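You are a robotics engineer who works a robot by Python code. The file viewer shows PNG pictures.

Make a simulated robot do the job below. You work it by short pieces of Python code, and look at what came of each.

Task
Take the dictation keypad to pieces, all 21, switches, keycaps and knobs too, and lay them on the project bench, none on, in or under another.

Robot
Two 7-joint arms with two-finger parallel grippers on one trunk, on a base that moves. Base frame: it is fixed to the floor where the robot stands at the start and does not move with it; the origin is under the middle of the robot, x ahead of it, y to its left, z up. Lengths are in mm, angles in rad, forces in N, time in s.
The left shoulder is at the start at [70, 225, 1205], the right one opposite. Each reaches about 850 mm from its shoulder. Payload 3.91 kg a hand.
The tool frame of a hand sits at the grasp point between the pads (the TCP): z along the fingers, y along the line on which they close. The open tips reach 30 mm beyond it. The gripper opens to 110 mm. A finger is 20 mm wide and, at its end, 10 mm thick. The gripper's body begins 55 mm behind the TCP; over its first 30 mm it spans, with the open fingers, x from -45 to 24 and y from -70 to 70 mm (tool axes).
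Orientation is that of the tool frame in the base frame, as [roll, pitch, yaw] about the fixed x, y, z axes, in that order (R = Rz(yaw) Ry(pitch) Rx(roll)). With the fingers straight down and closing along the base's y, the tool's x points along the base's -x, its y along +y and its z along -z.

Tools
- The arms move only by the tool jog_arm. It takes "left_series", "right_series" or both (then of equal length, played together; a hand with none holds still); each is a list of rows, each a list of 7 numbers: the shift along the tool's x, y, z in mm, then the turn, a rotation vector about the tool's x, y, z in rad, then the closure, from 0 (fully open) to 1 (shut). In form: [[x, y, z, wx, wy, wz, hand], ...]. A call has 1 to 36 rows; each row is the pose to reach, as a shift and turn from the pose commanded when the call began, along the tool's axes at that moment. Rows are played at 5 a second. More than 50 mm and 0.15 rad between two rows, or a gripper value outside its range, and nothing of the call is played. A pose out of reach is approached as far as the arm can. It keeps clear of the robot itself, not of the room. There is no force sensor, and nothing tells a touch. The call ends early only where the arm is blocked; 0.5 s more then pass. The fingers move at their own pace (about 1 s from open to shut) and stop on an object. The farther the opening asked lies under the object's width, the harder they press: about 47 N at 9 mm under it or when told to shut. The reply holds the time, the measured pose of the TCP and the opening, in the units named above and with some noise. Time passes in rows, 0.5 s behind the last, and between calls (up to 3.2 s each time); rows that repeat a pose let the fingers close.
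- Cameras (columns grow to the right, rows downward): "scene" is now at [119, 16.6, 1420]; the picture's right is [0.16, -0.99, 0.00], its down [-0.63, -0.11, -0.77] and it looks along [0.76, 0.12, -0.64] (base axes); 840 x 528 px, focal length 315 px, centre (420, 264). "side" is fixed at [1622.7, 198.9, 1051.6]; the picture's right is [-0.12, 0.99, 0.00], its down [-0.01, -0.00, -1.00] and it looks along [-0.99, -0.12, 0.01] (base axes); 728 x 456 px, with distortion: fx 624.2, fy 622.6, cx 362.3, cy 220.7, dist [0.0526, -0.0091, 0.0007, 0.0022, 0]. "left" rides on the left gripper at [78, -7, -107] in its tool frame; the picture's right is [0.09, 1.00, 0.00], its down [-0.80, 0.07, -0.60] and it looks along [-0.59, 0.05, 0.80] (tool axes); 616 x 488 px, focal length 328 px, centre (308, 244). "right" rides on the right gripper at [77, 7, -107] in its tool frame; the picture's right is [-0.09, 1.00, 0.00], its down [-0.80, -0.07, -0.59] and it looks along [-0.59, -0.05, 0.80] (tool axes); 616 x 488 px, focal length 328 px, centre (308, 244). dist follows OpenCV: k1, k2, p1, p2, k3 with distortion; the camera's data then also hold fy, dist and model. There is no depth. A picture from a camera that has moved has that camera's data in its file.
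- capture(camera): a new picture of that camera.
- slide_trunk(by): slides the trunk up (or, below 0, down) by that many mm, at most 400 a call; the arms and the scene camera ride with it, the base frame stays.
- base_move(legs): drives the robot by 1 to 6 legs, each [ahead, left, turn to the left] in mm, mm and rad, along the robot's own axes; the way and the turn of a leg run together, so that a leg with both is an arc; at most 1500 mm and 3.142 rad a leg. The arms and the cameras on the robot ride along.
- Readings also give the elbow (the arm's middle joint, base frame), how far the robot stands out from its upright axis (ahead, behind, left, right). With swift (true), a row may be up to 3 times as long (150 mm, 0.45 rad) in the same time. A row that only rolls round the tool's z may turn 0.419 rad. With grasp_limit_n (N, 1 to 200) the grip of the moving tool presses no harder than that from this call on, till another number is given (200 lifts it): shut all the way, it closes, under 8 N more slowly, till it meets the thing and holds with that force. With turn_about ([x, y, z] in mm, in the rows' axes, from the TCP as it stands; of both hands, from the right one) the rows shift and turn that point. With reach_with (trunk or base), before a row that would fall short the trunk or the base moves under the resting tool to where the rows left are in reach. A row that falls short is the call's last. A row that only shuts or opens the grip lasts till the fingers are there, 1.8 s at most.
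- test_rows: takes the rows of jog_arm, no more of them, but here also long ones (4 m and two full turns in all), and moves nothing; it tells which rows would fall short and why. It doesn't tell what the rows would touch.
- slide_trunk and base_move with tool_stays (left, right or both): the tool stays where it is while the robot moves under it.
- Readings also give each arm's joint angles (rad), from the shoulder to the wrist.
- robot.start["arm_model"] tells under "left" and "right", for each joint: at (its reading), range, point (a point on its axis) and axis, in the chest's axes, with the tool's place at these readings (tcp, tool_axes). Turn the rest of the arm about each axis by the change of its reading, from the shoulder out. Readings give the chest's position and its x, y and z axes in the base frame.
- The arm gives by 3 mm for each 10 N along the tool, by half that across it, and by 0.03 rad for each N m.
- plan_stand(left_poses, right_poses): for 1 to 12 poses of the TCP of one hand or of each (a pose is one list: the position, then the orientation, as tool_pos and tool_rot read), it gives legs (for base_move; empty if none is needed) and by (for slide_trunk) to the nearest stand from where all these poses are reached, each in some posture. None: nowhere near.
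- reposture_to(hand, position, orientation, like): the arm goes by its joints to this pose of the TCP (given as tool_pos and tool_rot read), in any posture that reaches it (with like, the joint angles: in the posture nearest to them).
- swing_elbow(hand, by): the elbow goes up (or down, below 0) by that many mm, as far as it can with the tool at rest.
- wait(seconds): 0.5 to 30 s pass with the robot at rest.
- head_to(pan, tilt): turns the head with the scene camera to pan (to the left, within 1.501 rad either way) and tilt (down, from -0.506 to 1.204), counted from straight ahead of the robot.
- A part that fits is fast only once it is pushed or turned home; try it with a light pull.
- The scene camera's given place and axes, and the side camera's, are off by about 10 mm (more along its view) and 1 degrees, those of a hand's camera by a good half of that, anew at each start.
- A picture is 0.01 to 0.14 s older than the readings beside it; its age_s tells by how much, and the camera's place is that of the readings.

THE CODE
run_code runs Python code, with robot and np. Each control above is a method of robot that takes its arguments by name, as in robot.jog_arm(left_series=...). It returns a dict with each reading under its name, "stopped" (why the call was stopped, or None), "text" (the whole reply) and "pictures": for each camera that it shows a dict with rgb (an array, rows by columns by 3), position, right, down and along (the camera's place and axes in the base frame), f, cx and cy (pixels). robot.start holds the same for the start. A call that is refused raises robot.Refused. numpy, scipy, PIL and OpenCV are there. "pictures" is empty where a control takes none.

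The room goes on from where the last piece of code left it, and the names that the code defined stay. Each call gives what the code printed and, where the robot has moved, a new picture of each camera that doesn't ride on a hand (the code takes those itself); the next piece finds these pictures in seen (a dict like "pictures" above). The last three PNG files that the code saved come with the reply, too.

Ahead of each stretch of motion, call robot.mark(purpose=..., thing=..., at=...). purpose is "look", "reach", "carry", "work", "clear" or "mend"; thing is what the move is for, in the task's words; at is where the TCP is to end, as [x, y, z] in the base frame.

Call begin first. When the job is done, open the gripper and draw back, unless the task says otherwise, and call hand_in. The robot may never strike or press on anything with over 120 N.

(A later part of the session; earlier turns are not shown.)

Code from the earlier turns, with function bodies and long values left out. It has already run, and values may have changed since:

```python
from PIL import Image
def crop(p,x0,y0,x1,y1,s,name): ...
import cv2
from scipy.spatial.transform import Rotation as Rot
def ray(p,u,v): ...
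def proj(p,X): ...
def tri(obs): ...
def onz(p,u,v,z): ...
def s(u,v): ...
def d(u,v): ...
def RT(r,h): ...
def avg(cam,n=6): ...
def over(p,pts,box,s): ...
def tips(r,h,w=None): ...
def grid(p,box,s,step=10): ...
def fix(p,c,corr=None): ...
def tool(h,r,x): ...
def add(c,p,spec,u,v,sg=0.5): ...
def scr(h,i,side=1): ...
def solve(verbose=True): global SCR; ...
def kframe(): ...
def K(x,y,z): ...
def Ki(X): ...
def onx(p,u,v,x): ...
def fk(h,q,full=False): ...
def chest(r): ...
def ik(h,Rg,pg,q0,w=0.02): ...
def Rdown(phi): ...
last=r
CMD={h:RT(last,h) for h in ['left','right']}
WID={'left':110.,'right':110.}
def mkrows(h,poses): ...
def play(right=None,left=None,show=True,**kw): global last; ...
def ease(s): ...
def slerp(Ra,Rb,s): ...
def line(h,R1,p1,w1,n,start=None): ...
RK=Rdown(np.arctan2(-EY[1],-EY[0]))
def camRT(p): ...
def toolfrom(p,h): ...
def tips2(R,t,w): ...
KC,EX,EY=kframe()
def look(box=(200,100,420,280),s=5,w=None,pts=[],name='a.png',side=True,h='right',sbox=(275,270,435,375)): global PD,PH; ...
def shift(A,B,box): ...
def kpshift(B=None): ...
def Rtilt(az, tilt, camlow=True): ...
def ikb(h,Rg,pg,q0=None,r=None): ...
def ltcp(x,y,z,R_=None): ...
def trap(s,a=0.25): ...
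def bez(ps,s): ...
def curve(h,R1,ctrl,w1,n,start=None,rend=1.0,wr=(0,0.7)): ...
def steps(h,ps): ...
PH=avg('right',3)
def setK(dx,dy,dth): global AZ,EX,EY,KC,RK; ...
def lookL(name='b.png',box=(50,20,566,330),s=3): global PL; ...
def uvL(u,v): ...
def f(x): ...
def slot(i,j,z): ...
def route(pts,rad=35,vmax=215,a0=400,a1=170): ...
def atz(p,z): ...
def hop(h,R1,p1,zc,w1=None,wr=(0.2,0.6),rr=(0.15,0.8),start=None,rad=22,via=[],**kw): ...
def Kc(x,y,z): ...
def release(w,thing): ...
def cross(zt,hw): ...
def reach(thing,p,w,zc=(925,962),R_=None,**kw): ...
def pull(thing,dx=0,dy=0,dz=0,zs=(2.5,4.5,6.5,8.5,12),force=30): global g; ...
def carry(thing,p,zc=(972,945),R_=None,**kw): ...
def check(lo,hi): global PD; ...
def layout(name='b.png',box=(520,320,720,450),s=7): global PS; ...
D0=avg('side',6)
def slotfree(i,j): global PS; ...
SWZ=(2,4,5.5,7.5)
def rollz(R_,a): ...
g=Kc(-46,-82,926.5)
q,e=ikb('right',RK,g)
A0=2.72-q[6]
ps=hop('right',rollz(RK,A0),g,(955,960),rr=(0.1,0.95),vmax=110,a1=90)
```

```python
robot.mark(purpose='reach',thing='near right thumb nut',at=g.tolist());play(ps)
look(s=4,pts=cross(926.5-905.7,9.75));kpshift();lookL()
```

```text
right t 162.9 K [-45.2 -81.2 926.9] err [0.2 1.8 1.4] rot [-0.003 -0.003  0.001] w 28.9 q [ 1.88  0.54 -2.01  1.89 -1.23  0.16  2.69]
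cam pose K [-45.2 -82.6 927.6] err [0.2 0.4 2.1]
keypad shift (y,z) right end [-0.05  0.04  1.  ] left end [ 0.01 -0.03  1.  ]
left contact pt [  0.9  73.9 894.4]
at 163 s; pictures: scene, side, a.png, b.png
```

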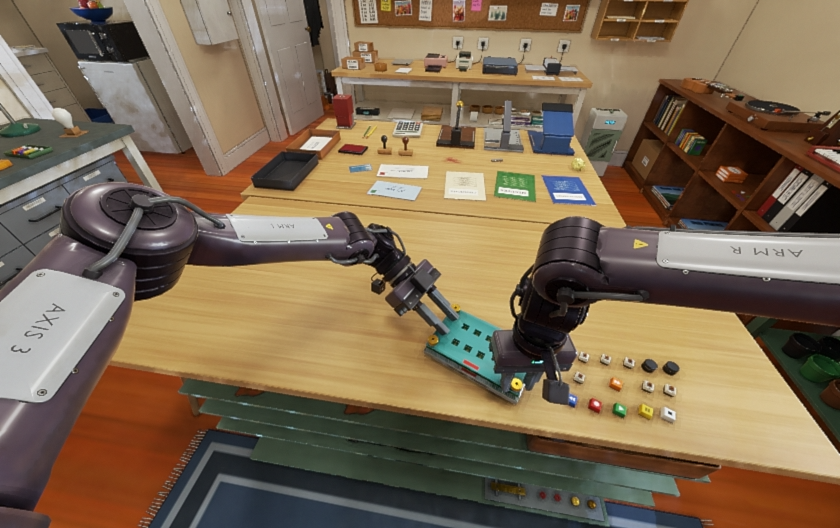

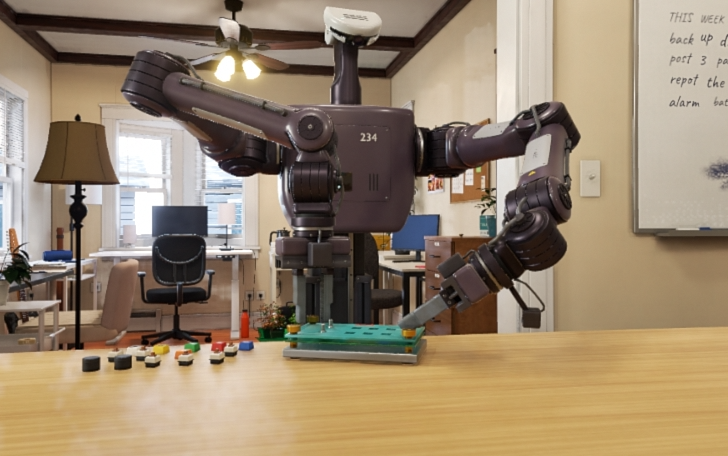

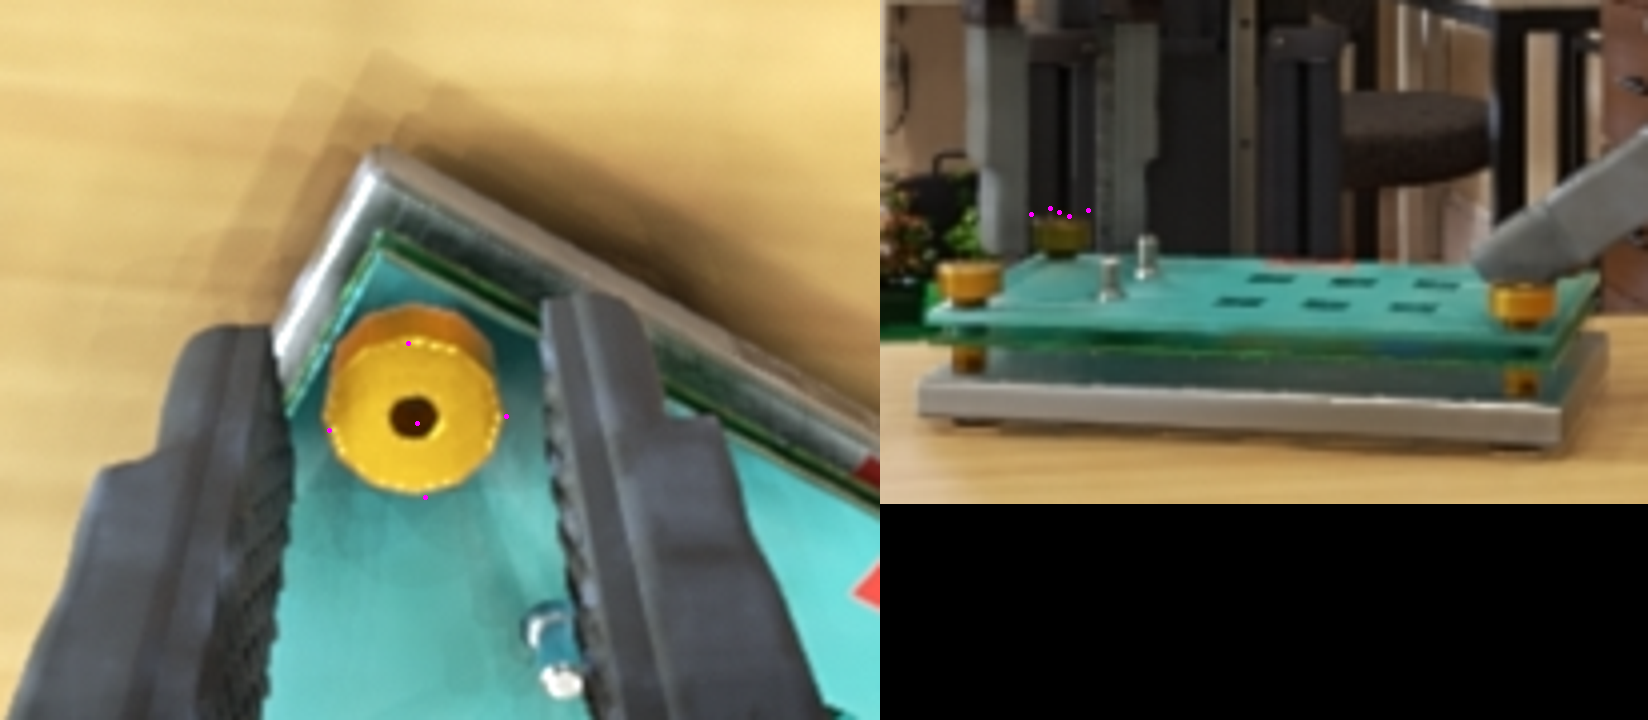

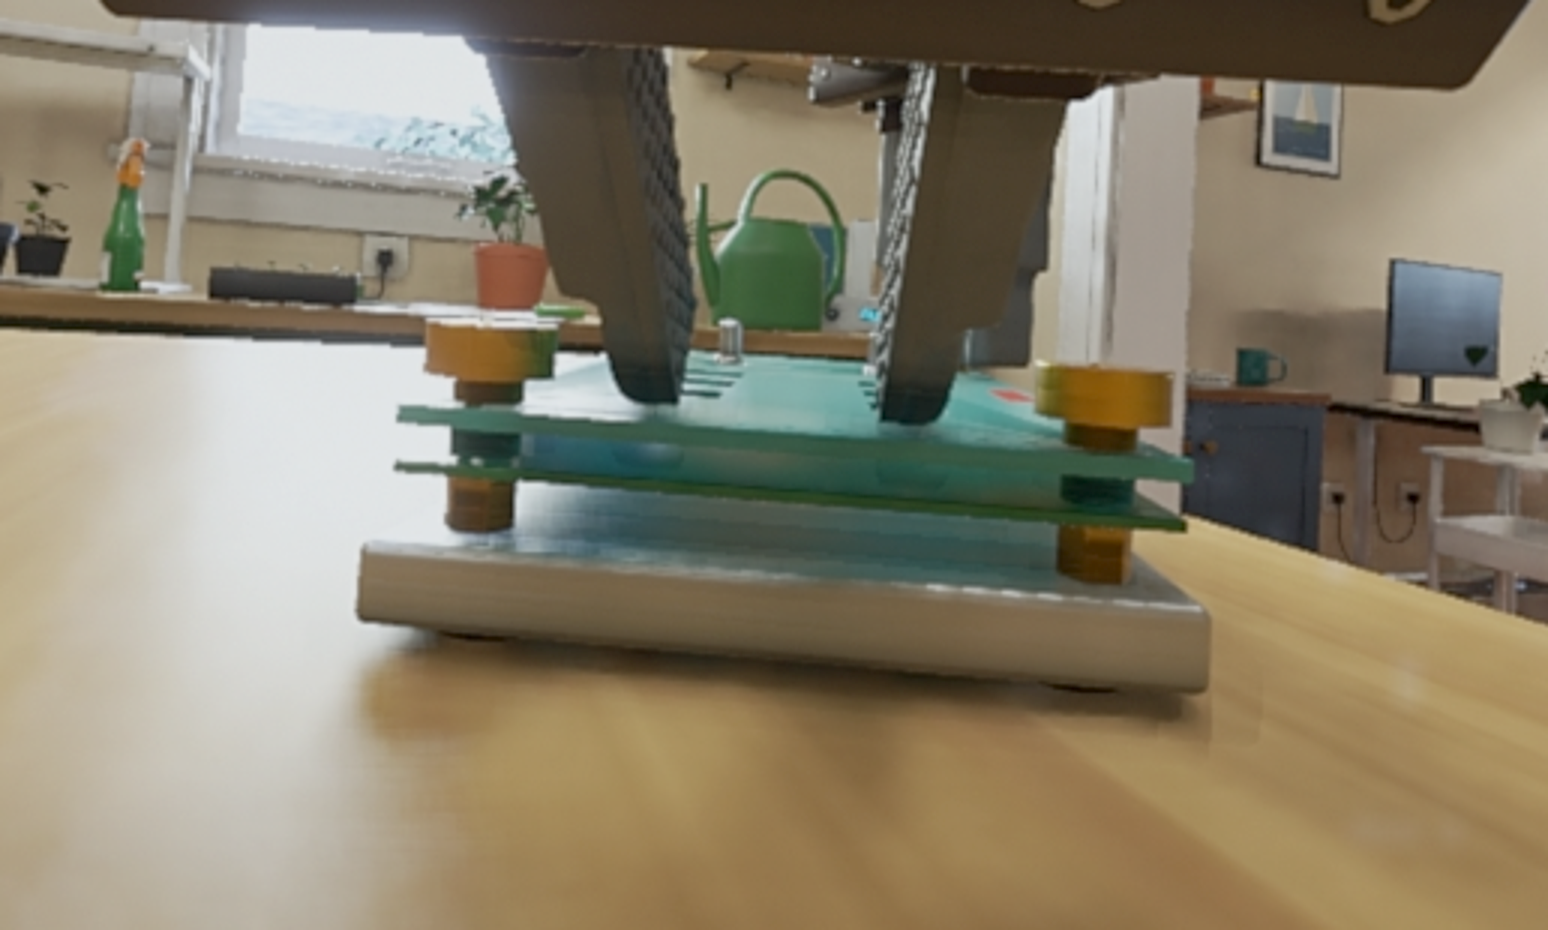

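```python
def spinrows(ang,w,dz=0,step=0.40,soft=True):
    n=int(np.ceil(abs(ang)/step))+(1 if soft else 0)
    wts=np.ones(n)
    if soft and n>2:wts[0]=wts[-1]=0.5
    s=np.cumsum(wts)/wts.sum()
    return [[0,0,float(-dz*x),0,0,float(ang*x),float(1-w/110)] for x in s]
def rawplay(h,rows,show=True,**kw):
    global last
    r=robot.jog_arm(**{h+'_series':rows},**kw);last=r
    R0,p0=CMD[h];x=np.array(rows[-1]);CMD[h]=(R0@Rot.from_rotvec(x[3:6]).as_matrix(),p0+R0@x[:3]);WID[h]=110*(1-x[6])
    R_,p_=RT(r,h);e=p_-CMD[h][1];er=Rot.from_matrix(R_@CMD[h][0].T).as_rotvec()
    if show:print(h,'t',r['t'],'K',Ki(p_).round(1),'err',np.array([e@EX,e@EY,e[2]]).round(1),'rot',er.round(3),'w',r[h+'_width'],'q',np.round(r[h+'_joint angles'],2))
    if r['stopped']:print('STOPPED',r['stopped'],r['text']);raise RuntimeError('stopped')
    return r
robot.mark(purpose='work',thing='near right thumb nut',at=g.tolist())
rawplay('right',[[0,0,0,0,0,0,1.0]]+spinrows(-1.2,0,step=0.3),grasp_limit_n=35)
look(s=4,pts=cross(926.5-905.7,9.75));kpshift()
```

```text
right t 165.2 K [-45.7 -81.3 926.9] err [-0.3  1.7  1.4] rot [-0.     0.002  0.001] w 18.2 q [ 2.    0.49 -2.16  1.91 -1.09  0.23  1.54]
cam pose K [-46.3 -81.5 927.3] err [-0.9  1.5  1.8]
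keypad shift (y,z) right end [0.09 0.21 0.99] left end [-0.12  0.07  1.  ]
at 165 s; pictures: scene, side, a.png
```

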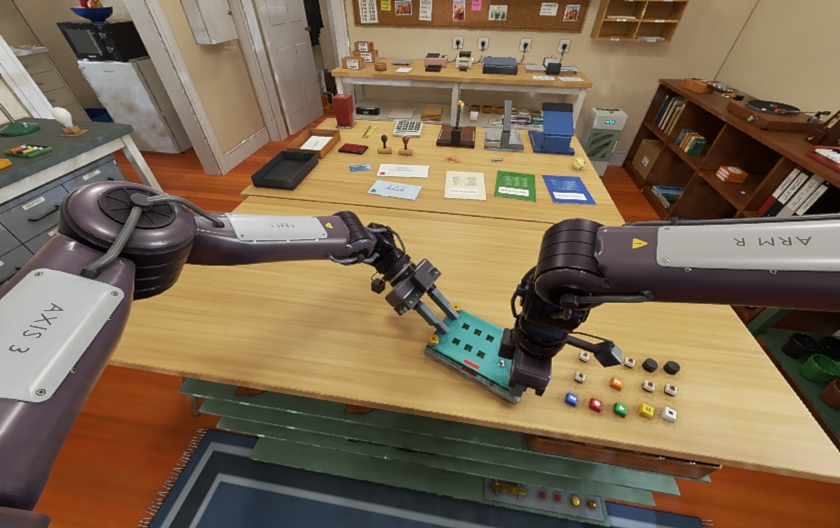

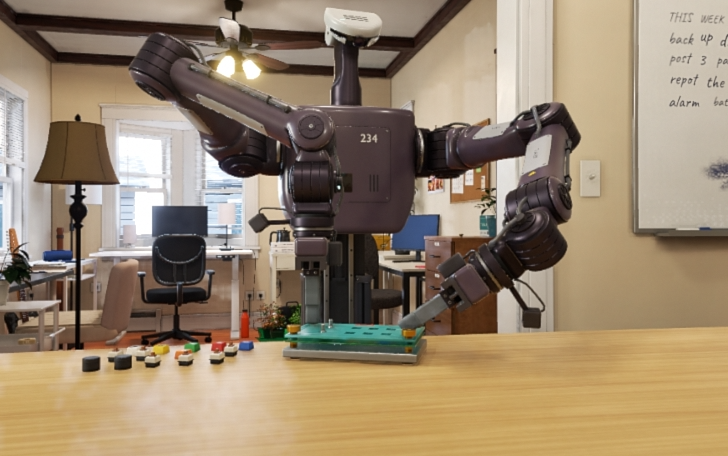

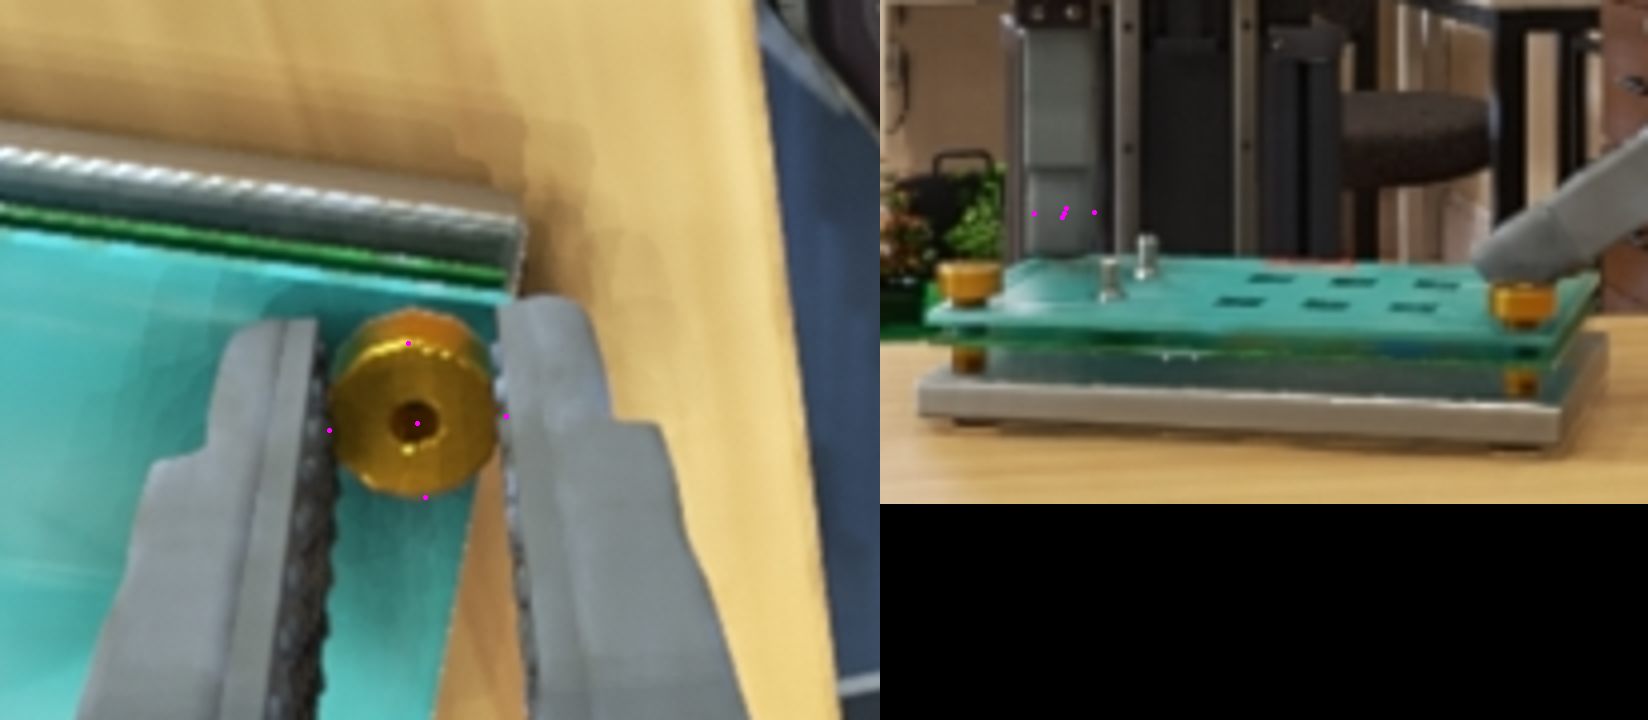

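```python
DA=avg('side',6)
rows=spinrows(-4.25,0,dz=1.0)
print(robot.test_rows(right_series=rows)['text'])
try: rawplay('right',rows)
except robot.Refused as e:
    print('refused',e);rawplay('right',spinrows(-4.25,0))
look(s=4,pts=cross(926.5-905.7,9.75));kpshift();lookL()
```

```text
every row is in reach
right t 168.0 K [-45.2 -82.6 928.2] err [0.2 0.4 1.7] rot [ 0.003 -0.001  0.   ] w 17.8 q [ 2.1   0.43 -2.3   1.93 -0.96  0.28 -2.66]
cam pose K [-45.1 -81.2 927.7] err [0.3 1.8 1.2]
keypad shift (y,z) right end [-0.    0.06  1.  ] left end [-0.01  0.01  1.  ]
left contact pt [  1.1  74.  894.4]
at 168 s; pictures: scene, side, a.png, b.png
```

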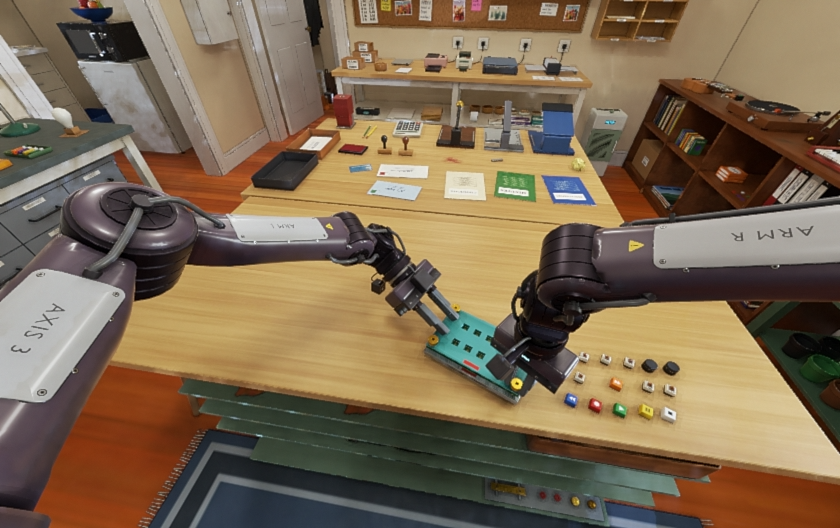

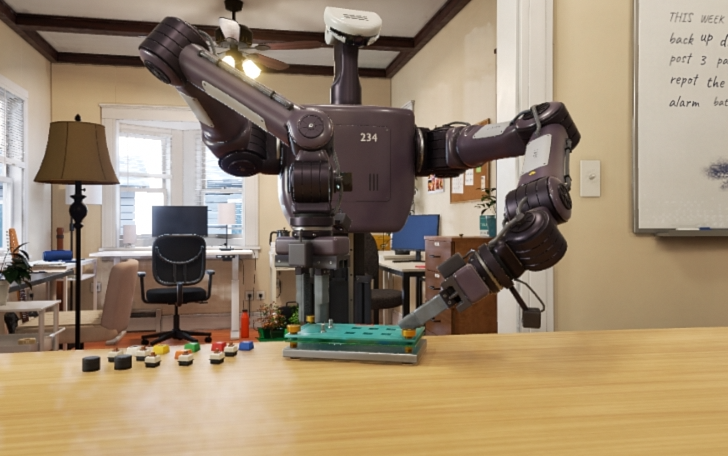

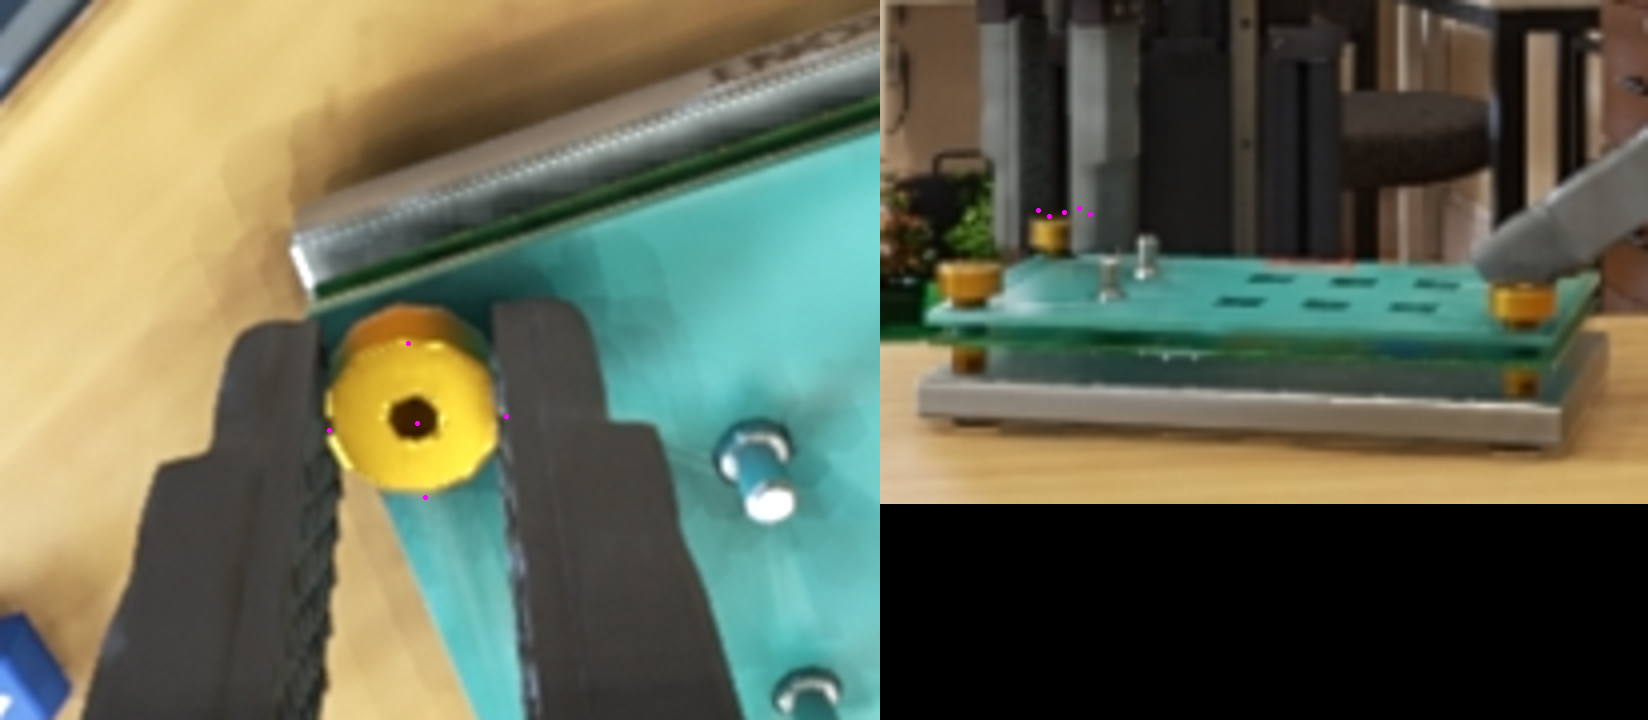

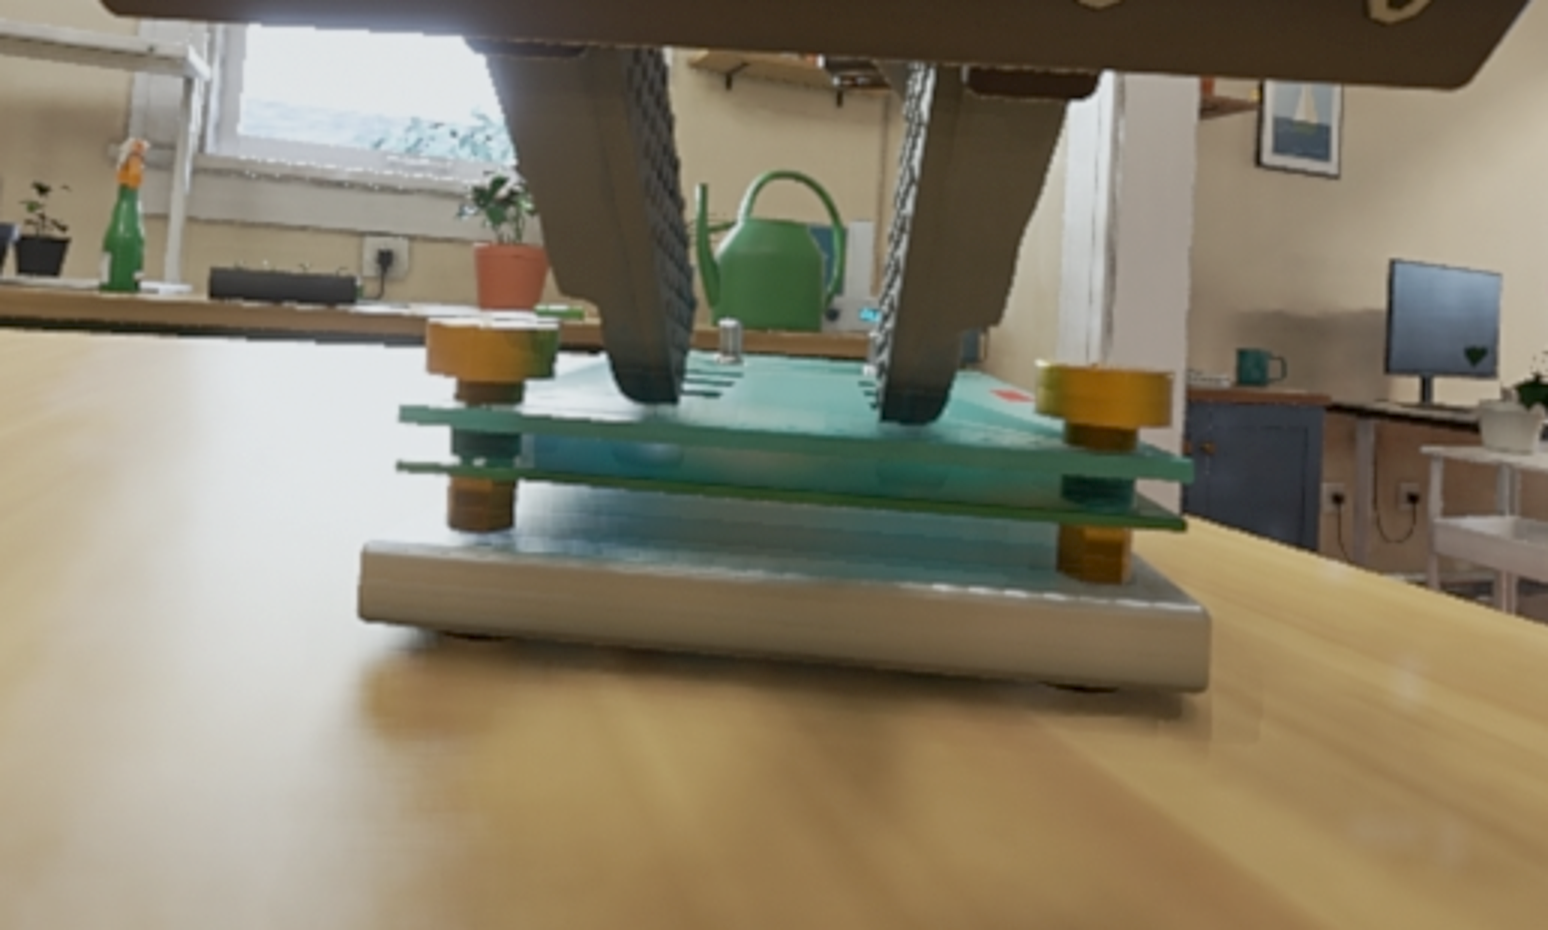

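```python
DA=avg('side',10)
robot.mark(purpose='work',thing='near right thumb nut',at=(CMD['right'][1]+[0,0,2.5]).tolist())
rawplay('right',[[0,0,-1.3,0,0,0,1.0],[0,0,-2.5,0,0,0,1.0]])
DB=avg('side',10)
print('hand',shift(DA,DB,(292,240,335,268)));kpshift(DB)
Image.fromarray(np.hstack([grid(x,(282,305,332,345),11) for x in (D0,DA,DB)])).save('a.png')
```

```text
right t 168.5 K [-45.2 -82.5 928.4] err [ 0.2  0.5 -0.6] rot [ 0.002  0.    -0.002] w 17.8 q [ 2.1   0.43 -2.3   1.93 -0.96  0.29 -2.65]
hand [-0.06 -0.04  1.  ]
keypad shift (y,z) right end [0.14 0.26 0.99] left end [-0.18  0.05  1.  ]
at 169 s; pictures: scene, side, a.png
```

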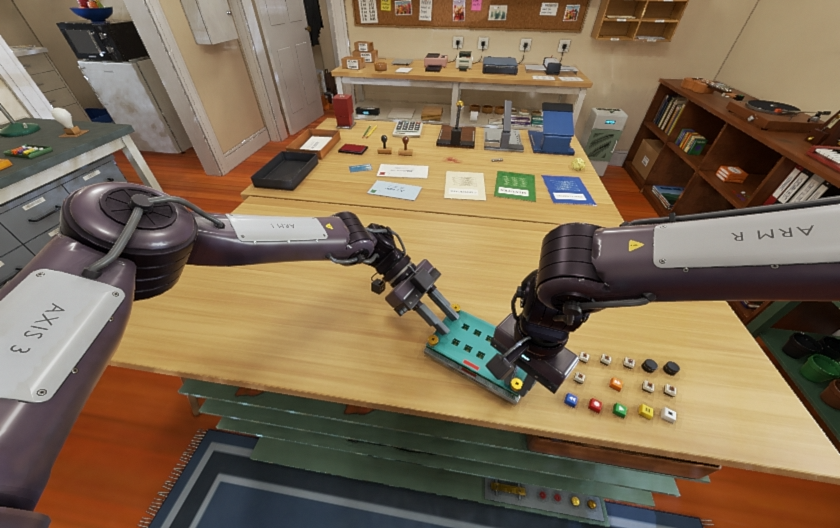

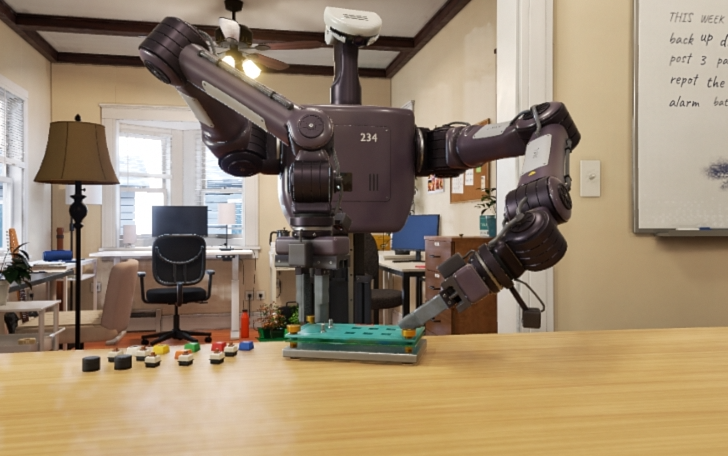

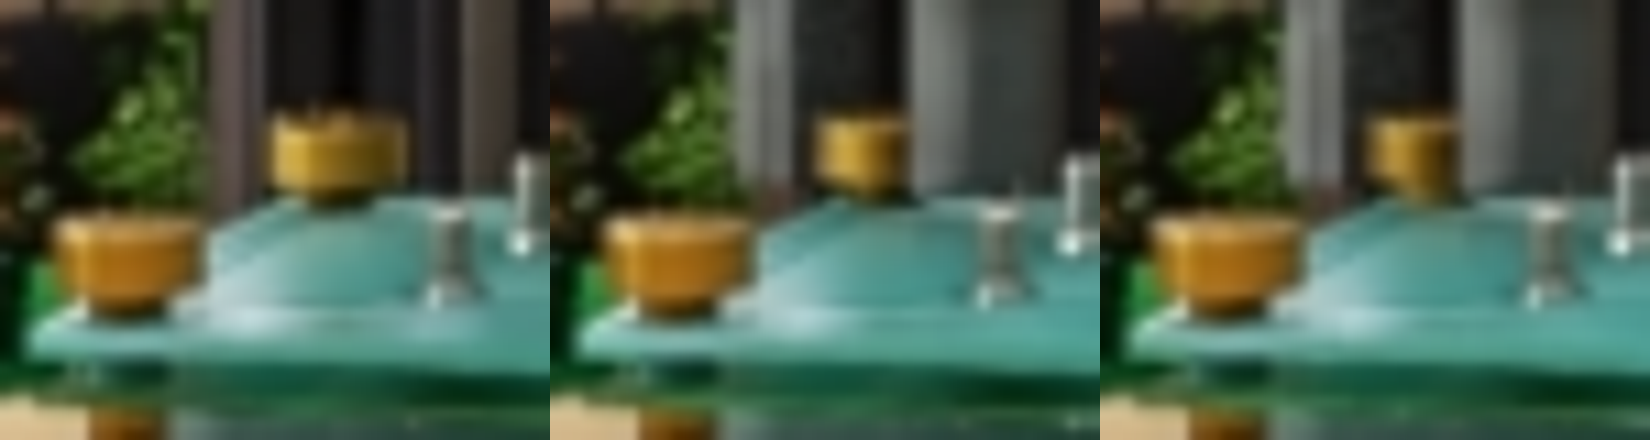

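```python
robot.mark(purpose='work',thing='near right thumb nut',at=g.tolist())
W=27
rawplay('right',[[0,0,0,0,0,0,1-W/110]]+spinrows(5.5,W,dz=-3.0,step=0.41))
look(s=4,pts=cross(926.5-905.7,9.75),name='c.png');DC=avg('side',10)
rawplay('right',[[0,0,0,0,0,0,1.0]]+spinrows(-5.5,0,dz=2.2,step=0.41))
look(s=4,pts=cross(926.5-905.7,9.75));DB=avg('side',10);kpshift(DB)
Image.fromarray(np.hstack([grid(x,(282,305,332,345),11) for x in (D0,DC,DB)])).save('b.png')
```

```text
right t 172.6 K [-48.2 -82.3 927.9] err [-2.8  0.7  1.9] rot [ 0.    -0.004 -0.007] w 26.7 q [ 1.85  0.56 -1.98  1.89 -1.25  0.14  2.74]
cam pose K [-46.3 -82.9 927.9] err [-0.9  0.1  1.9]
right t 176.6 K [-47.3 -81.1 928.6] err [-1.9  1.9  0.4] rot [ 0.005  0.004 -0.001] w 17.6 q [ 2.07  0.46 -2.25  1.92 -1.    0.27 -2.67]
cam pose K [-47.1 -82.4 928.4] err [-1.7  0.6  0.2]
keypad shift (y,z) right end [0.25 0.15 0.99] left end [-0.08  0.05  0.99]
at 177 s; pictures: scene, side, c.png, a.png, b.png
```

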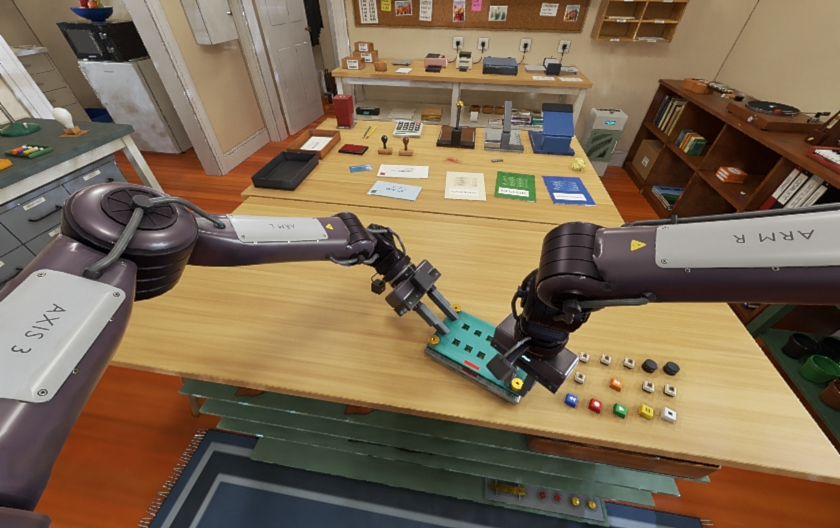

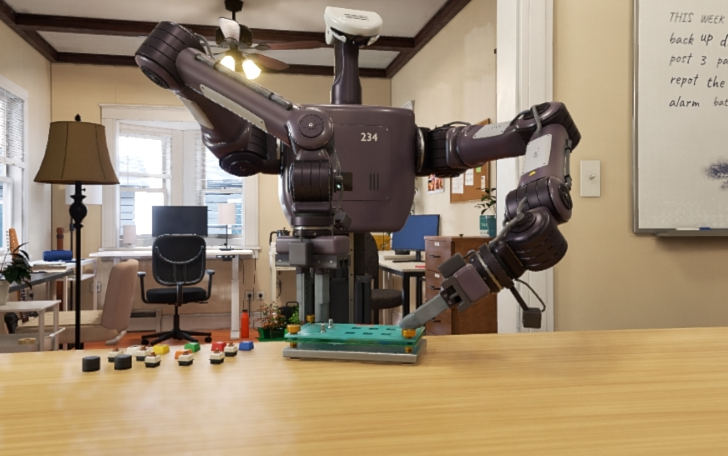

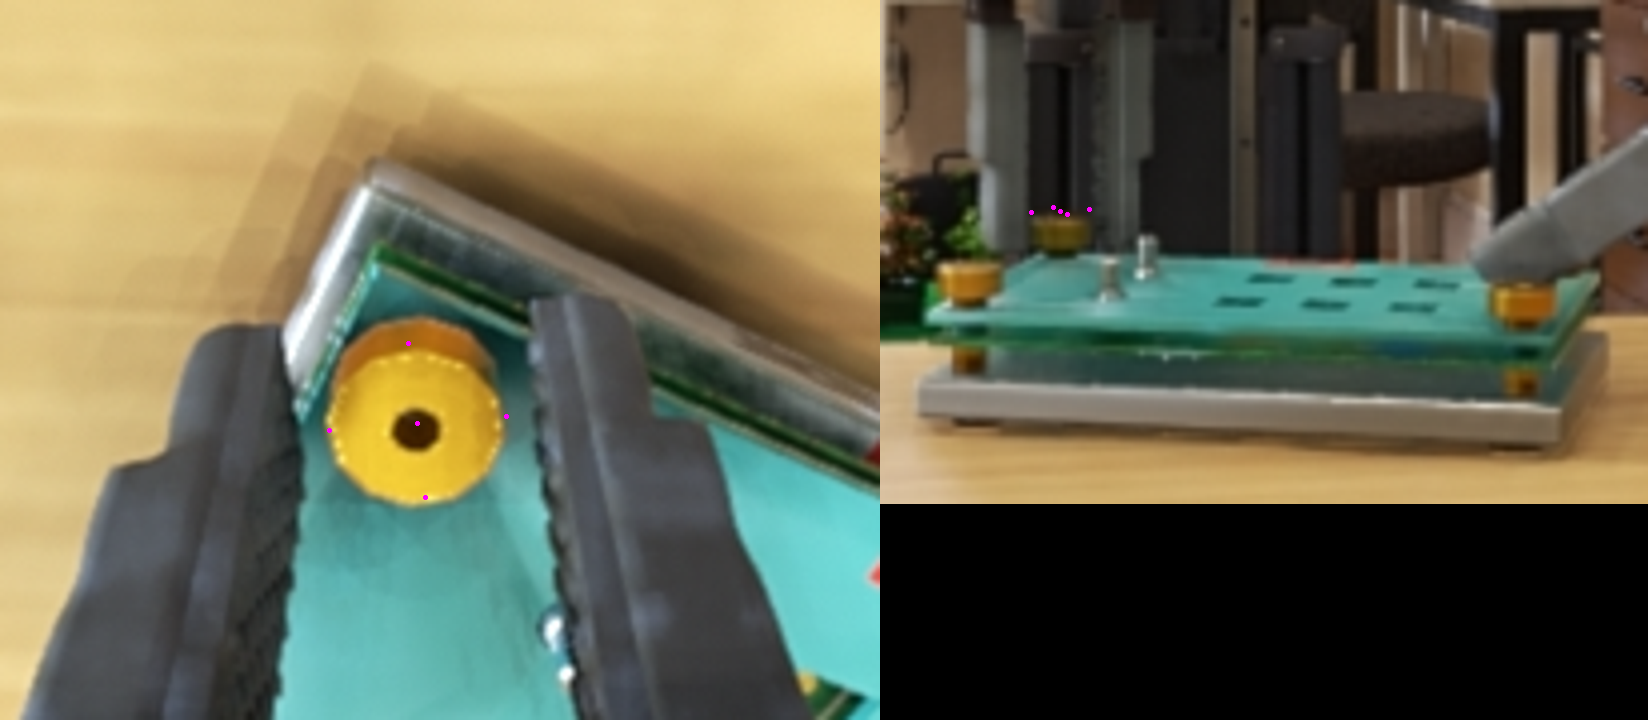

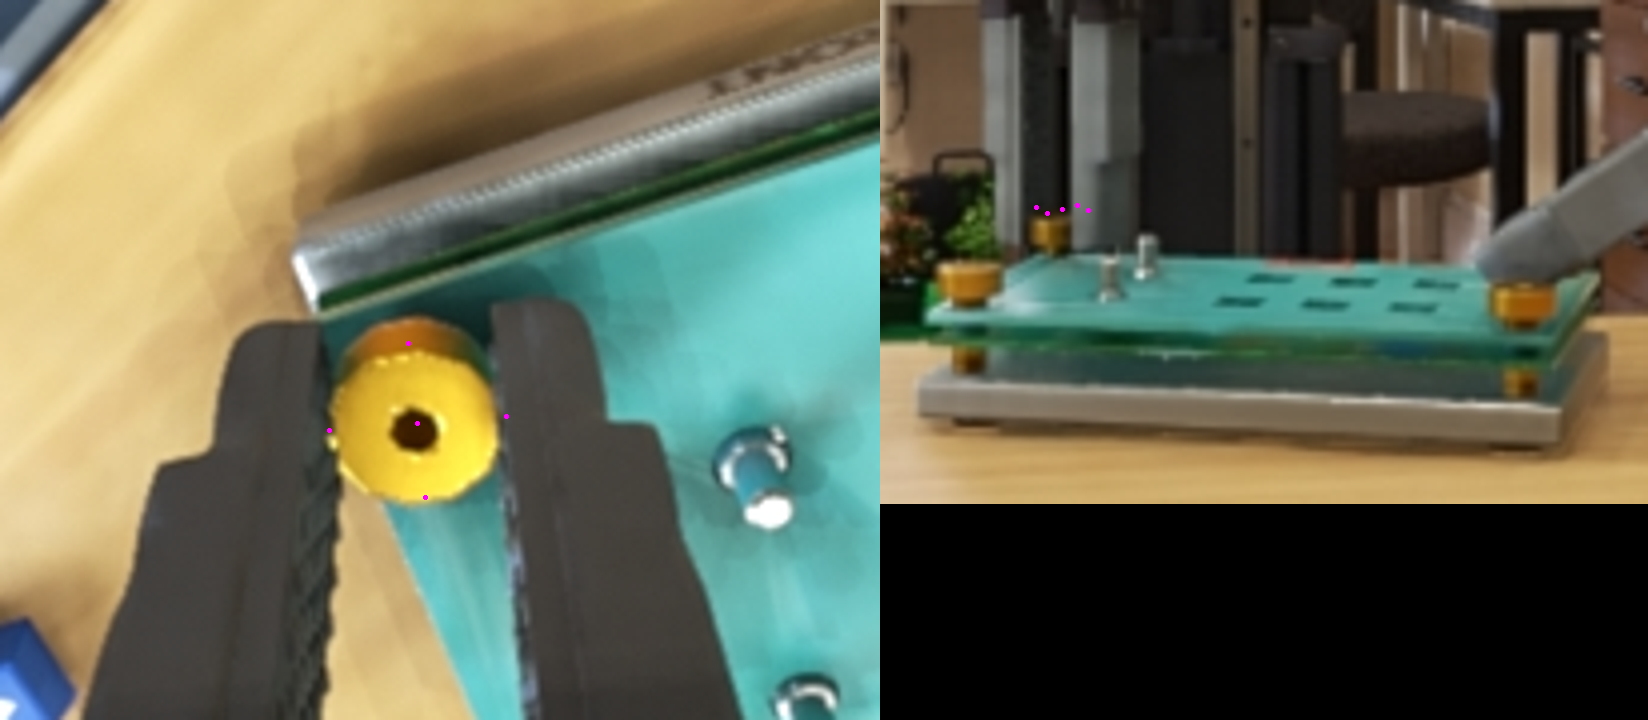

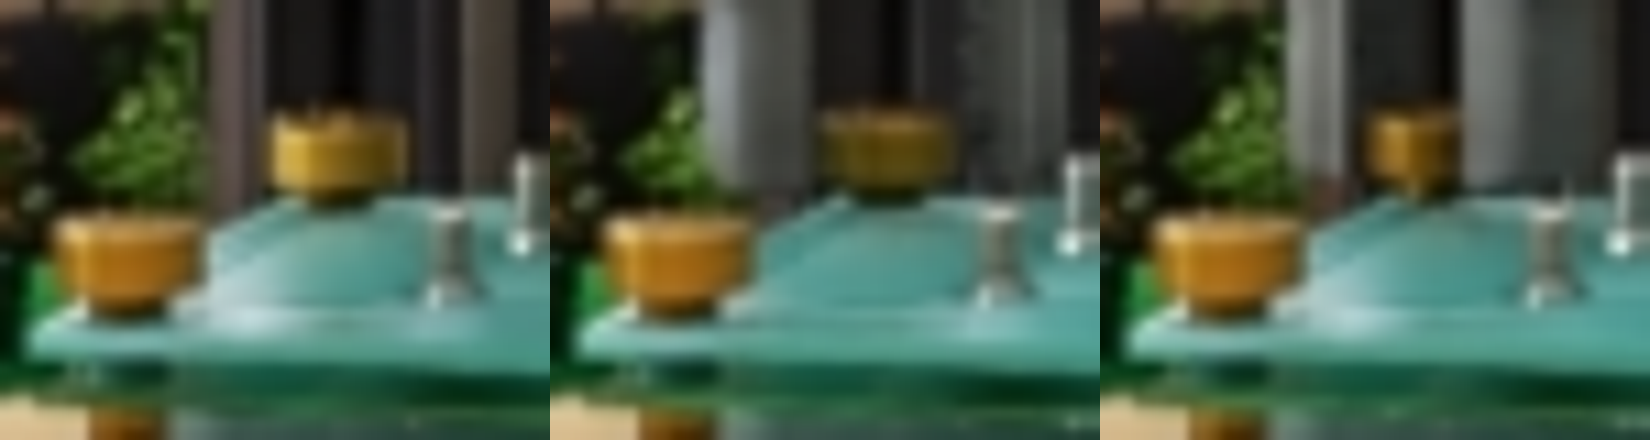

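```python
def nuttop(B,u0,u1,v0,v1):
    im=B['rgb'][v0:v1,u0:u1].astype(float);y=np.clip((im[...,0]-im[...,2]-25)/25,0,1).mean(1);y=y/y.max()
    return np.round(y,2)
def stroke(ang=5.5,dz=2.7,back=2.0,dx=0,dy=0,h='right'):
    R0=CMD[h][0];sh=R0.T@(EX*dx+EY*dy)
    rows=spinrows(ang,W,dz=-back,step=0.41)
    if dx or dy:
        rows=[[sh[0],sh[1],0,0,0,0,1-W/110]]+[[sh[0],sh[1],*r_[2:]] for r_ in rows]
    rawplay(h,[[0,0,0,0,0,0,1-W/110]]+rows)
    global PC,PE
    PC=avg(h,3);print('cam z at grasp',toolfrom(PC,h)[1][2].round(1))
    rawplay(h,[[0,0,0,0,0,0,1.0]]+spinrows(-ang,0,dz=dz,step=0.41))
    PE=avg(h,3);print('cam z at end',toolfrom(PE,h)[1][2].round(1))
PE0=PH;DA=DB
stroke(back=2.0)
DB=avg('side',10);kpshift(DB)
Image.fromarray(np.hstack([grid(x,(282,305,332,345),11) for x in (D0,DA,DB)])).save('b.png')
Image.fromarray(np.hstack([grid(x,(250,130,380,250),4) for x in (PC,PE0,PE)])).save('a.png')
```

```text
right t 180.6 K [-46.6 -81.5 927.7] err [-1.2  1.5  1.5] rot [0.005 0.001 0.   ] w 26.8 q [ 1.83  0.57 -1.95  1.88 -1.27  0.13  2.73]
cam z at grasp 927.3
right t 184.9 K [-46.8 -82.4 928.4] err [-1.4  0.6 -0.5] rot [-0.    -0.005  0.002] w 17.8 q [ 2.09  0.44 -2.27  1.93 -0.99  0.28 -2.66]
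cam z at end 928.9
keypad shift (y,z) right end [0.3  0.47 0.98] left end [0.02 0.08 0.99]
at 185 s; pictures: scene, side, b.png, a.png
```

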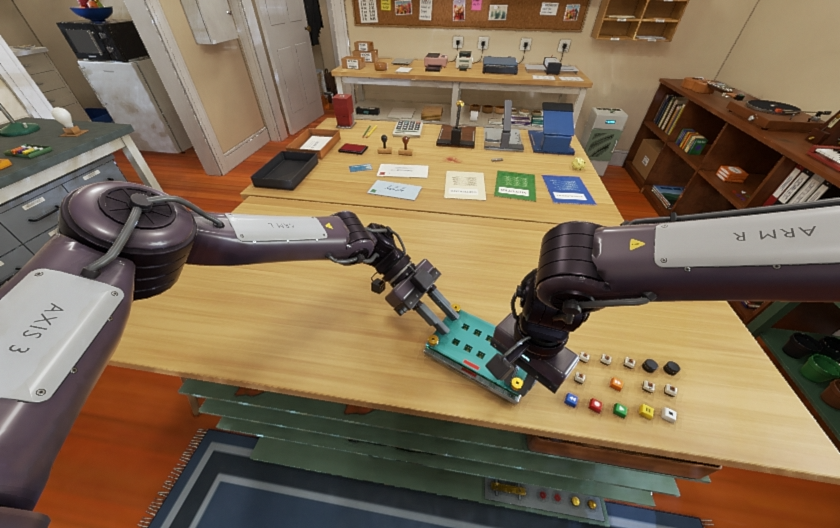

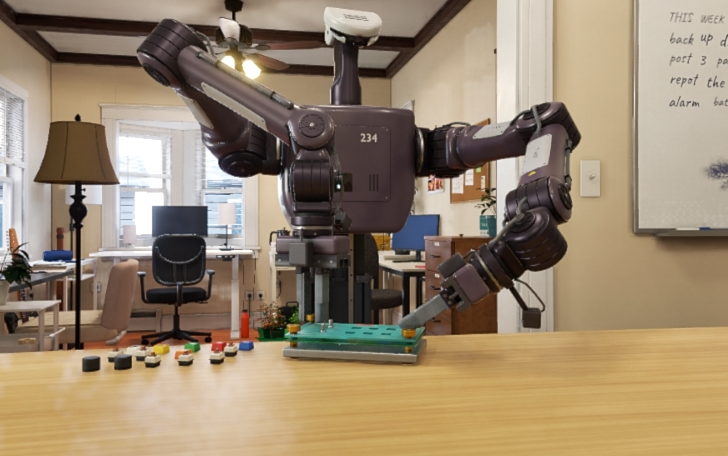

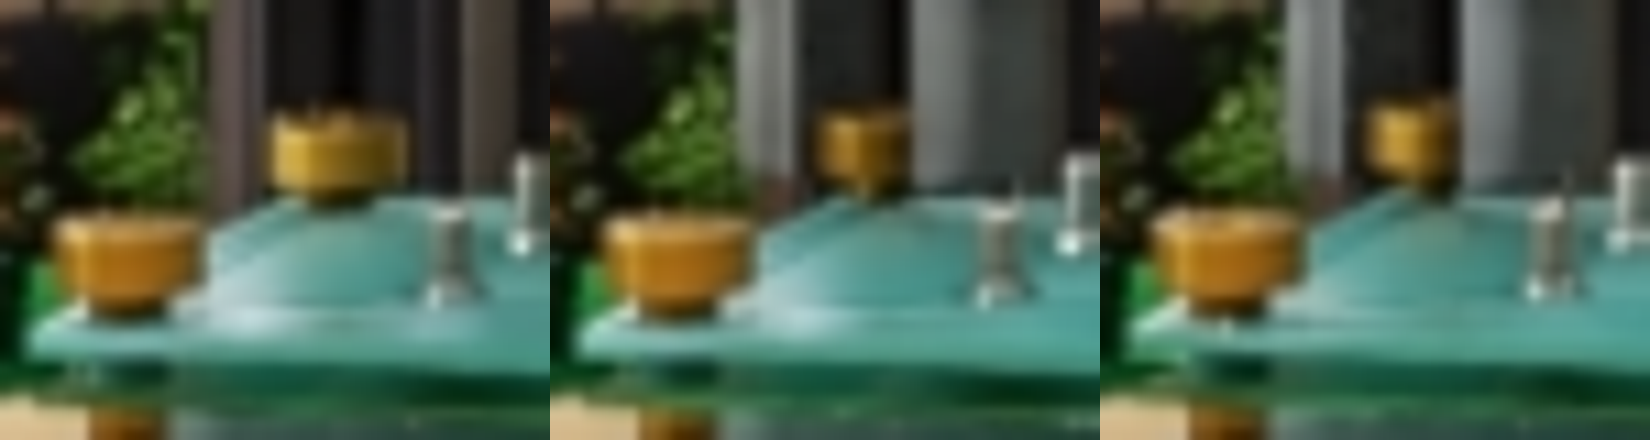

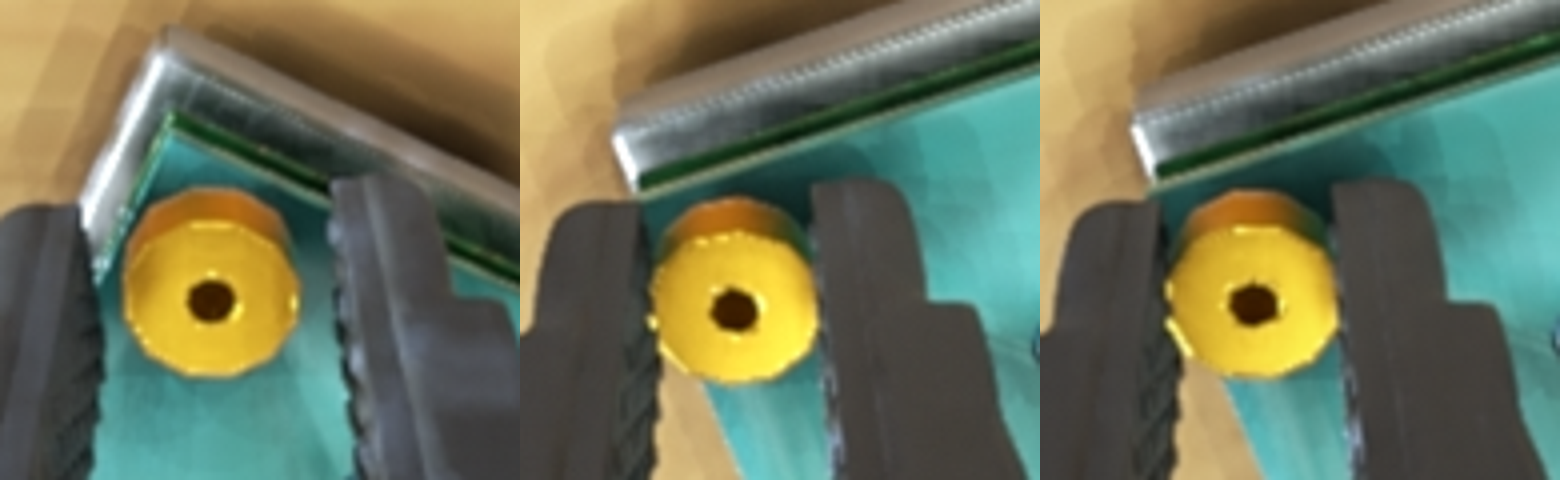

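```python
def pshift(A,B,box,m=10):
    a=cv2.cvtColor(A['rgb'],cv2.COLOR_RGB2GRAY).astype(np.float32);b=cv2.cvtColor(B['rgb'],cv2.COLOR_RGB2GRAY).astype(np.float32)
    x0,y0,x1,y1=box;up=lambda x:cv2.resize(x,None,fx=5,fy=5,interpolation=cv2.INTER_CUBIC)
    r_=cv2.matchTemplate(up(b[y0-m:y1+m,x0-m:x1+m]),up(a[y0:y1,x0:x1]),cv2.TM_CCOEFF_NORMED);_,v,_,l=cv2.minMaxLoc(r_)
    return np.array([l[0]/5-m,l[1]/5-m,v])
def rise(A,B,cbox=(268,150,300,174)):
    a=pshift(A,B,cbox);b=pshift(A,B,(292,194,315,218));print('corner',a,'nut',b,'rise mm',round((b[1]-a[1])/1.1,2));return (b[1]-a[1])/1.1
rise(PE0,PE)
PE0=PE;DA=DB
stroke(back=2.4,dz=2.4)
rise(PE0,PE)
DB=avg('side',10);kpshift(DB)
Image.fromarray(np.hstack([grid(x,(282,305,332,345),11) for x in (D0,DA,DB)])).save('b.png')
Image.fromarray(np.hstack([grid(x,(250,130,380,250),4) for x in (PC,PE0,PE)])).save('a.png')
```

```text
corner [-0.6   -2.6    0.979] nut [-0.2  -1.6   0.98] rise mm 0.91
right t 188.9 K [-46.7 -82.7 928. ] err [-1.3  0.3  1.5] rot [ 0.004 -0.    -0.001] w 26.5 q [ 1.84  0.56 -1.96  1.88 -1.26  0.14  2.73]
cam z at grasp 928.0
right t 192.9 K [-45.4 -82.6 928.3] err [-0.   0.4 -0.6] rot [ 0.001  0.002 -0.001] w 17.7 q [ 2.1   0.44 -2.29  1.93 -0.97  0.29 -2.66]
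cam z at end 929.0
corner [ 0.2   -0.4    0.983] nut [-0.2    0.     0.985] rise mm 0.36
keypad shift (y,z) right end [ 0.17 -0.05  0.99] left end [-0.07  0.09  0.99]
at 193 s; pictures: scene, side, b.png, a.png
```

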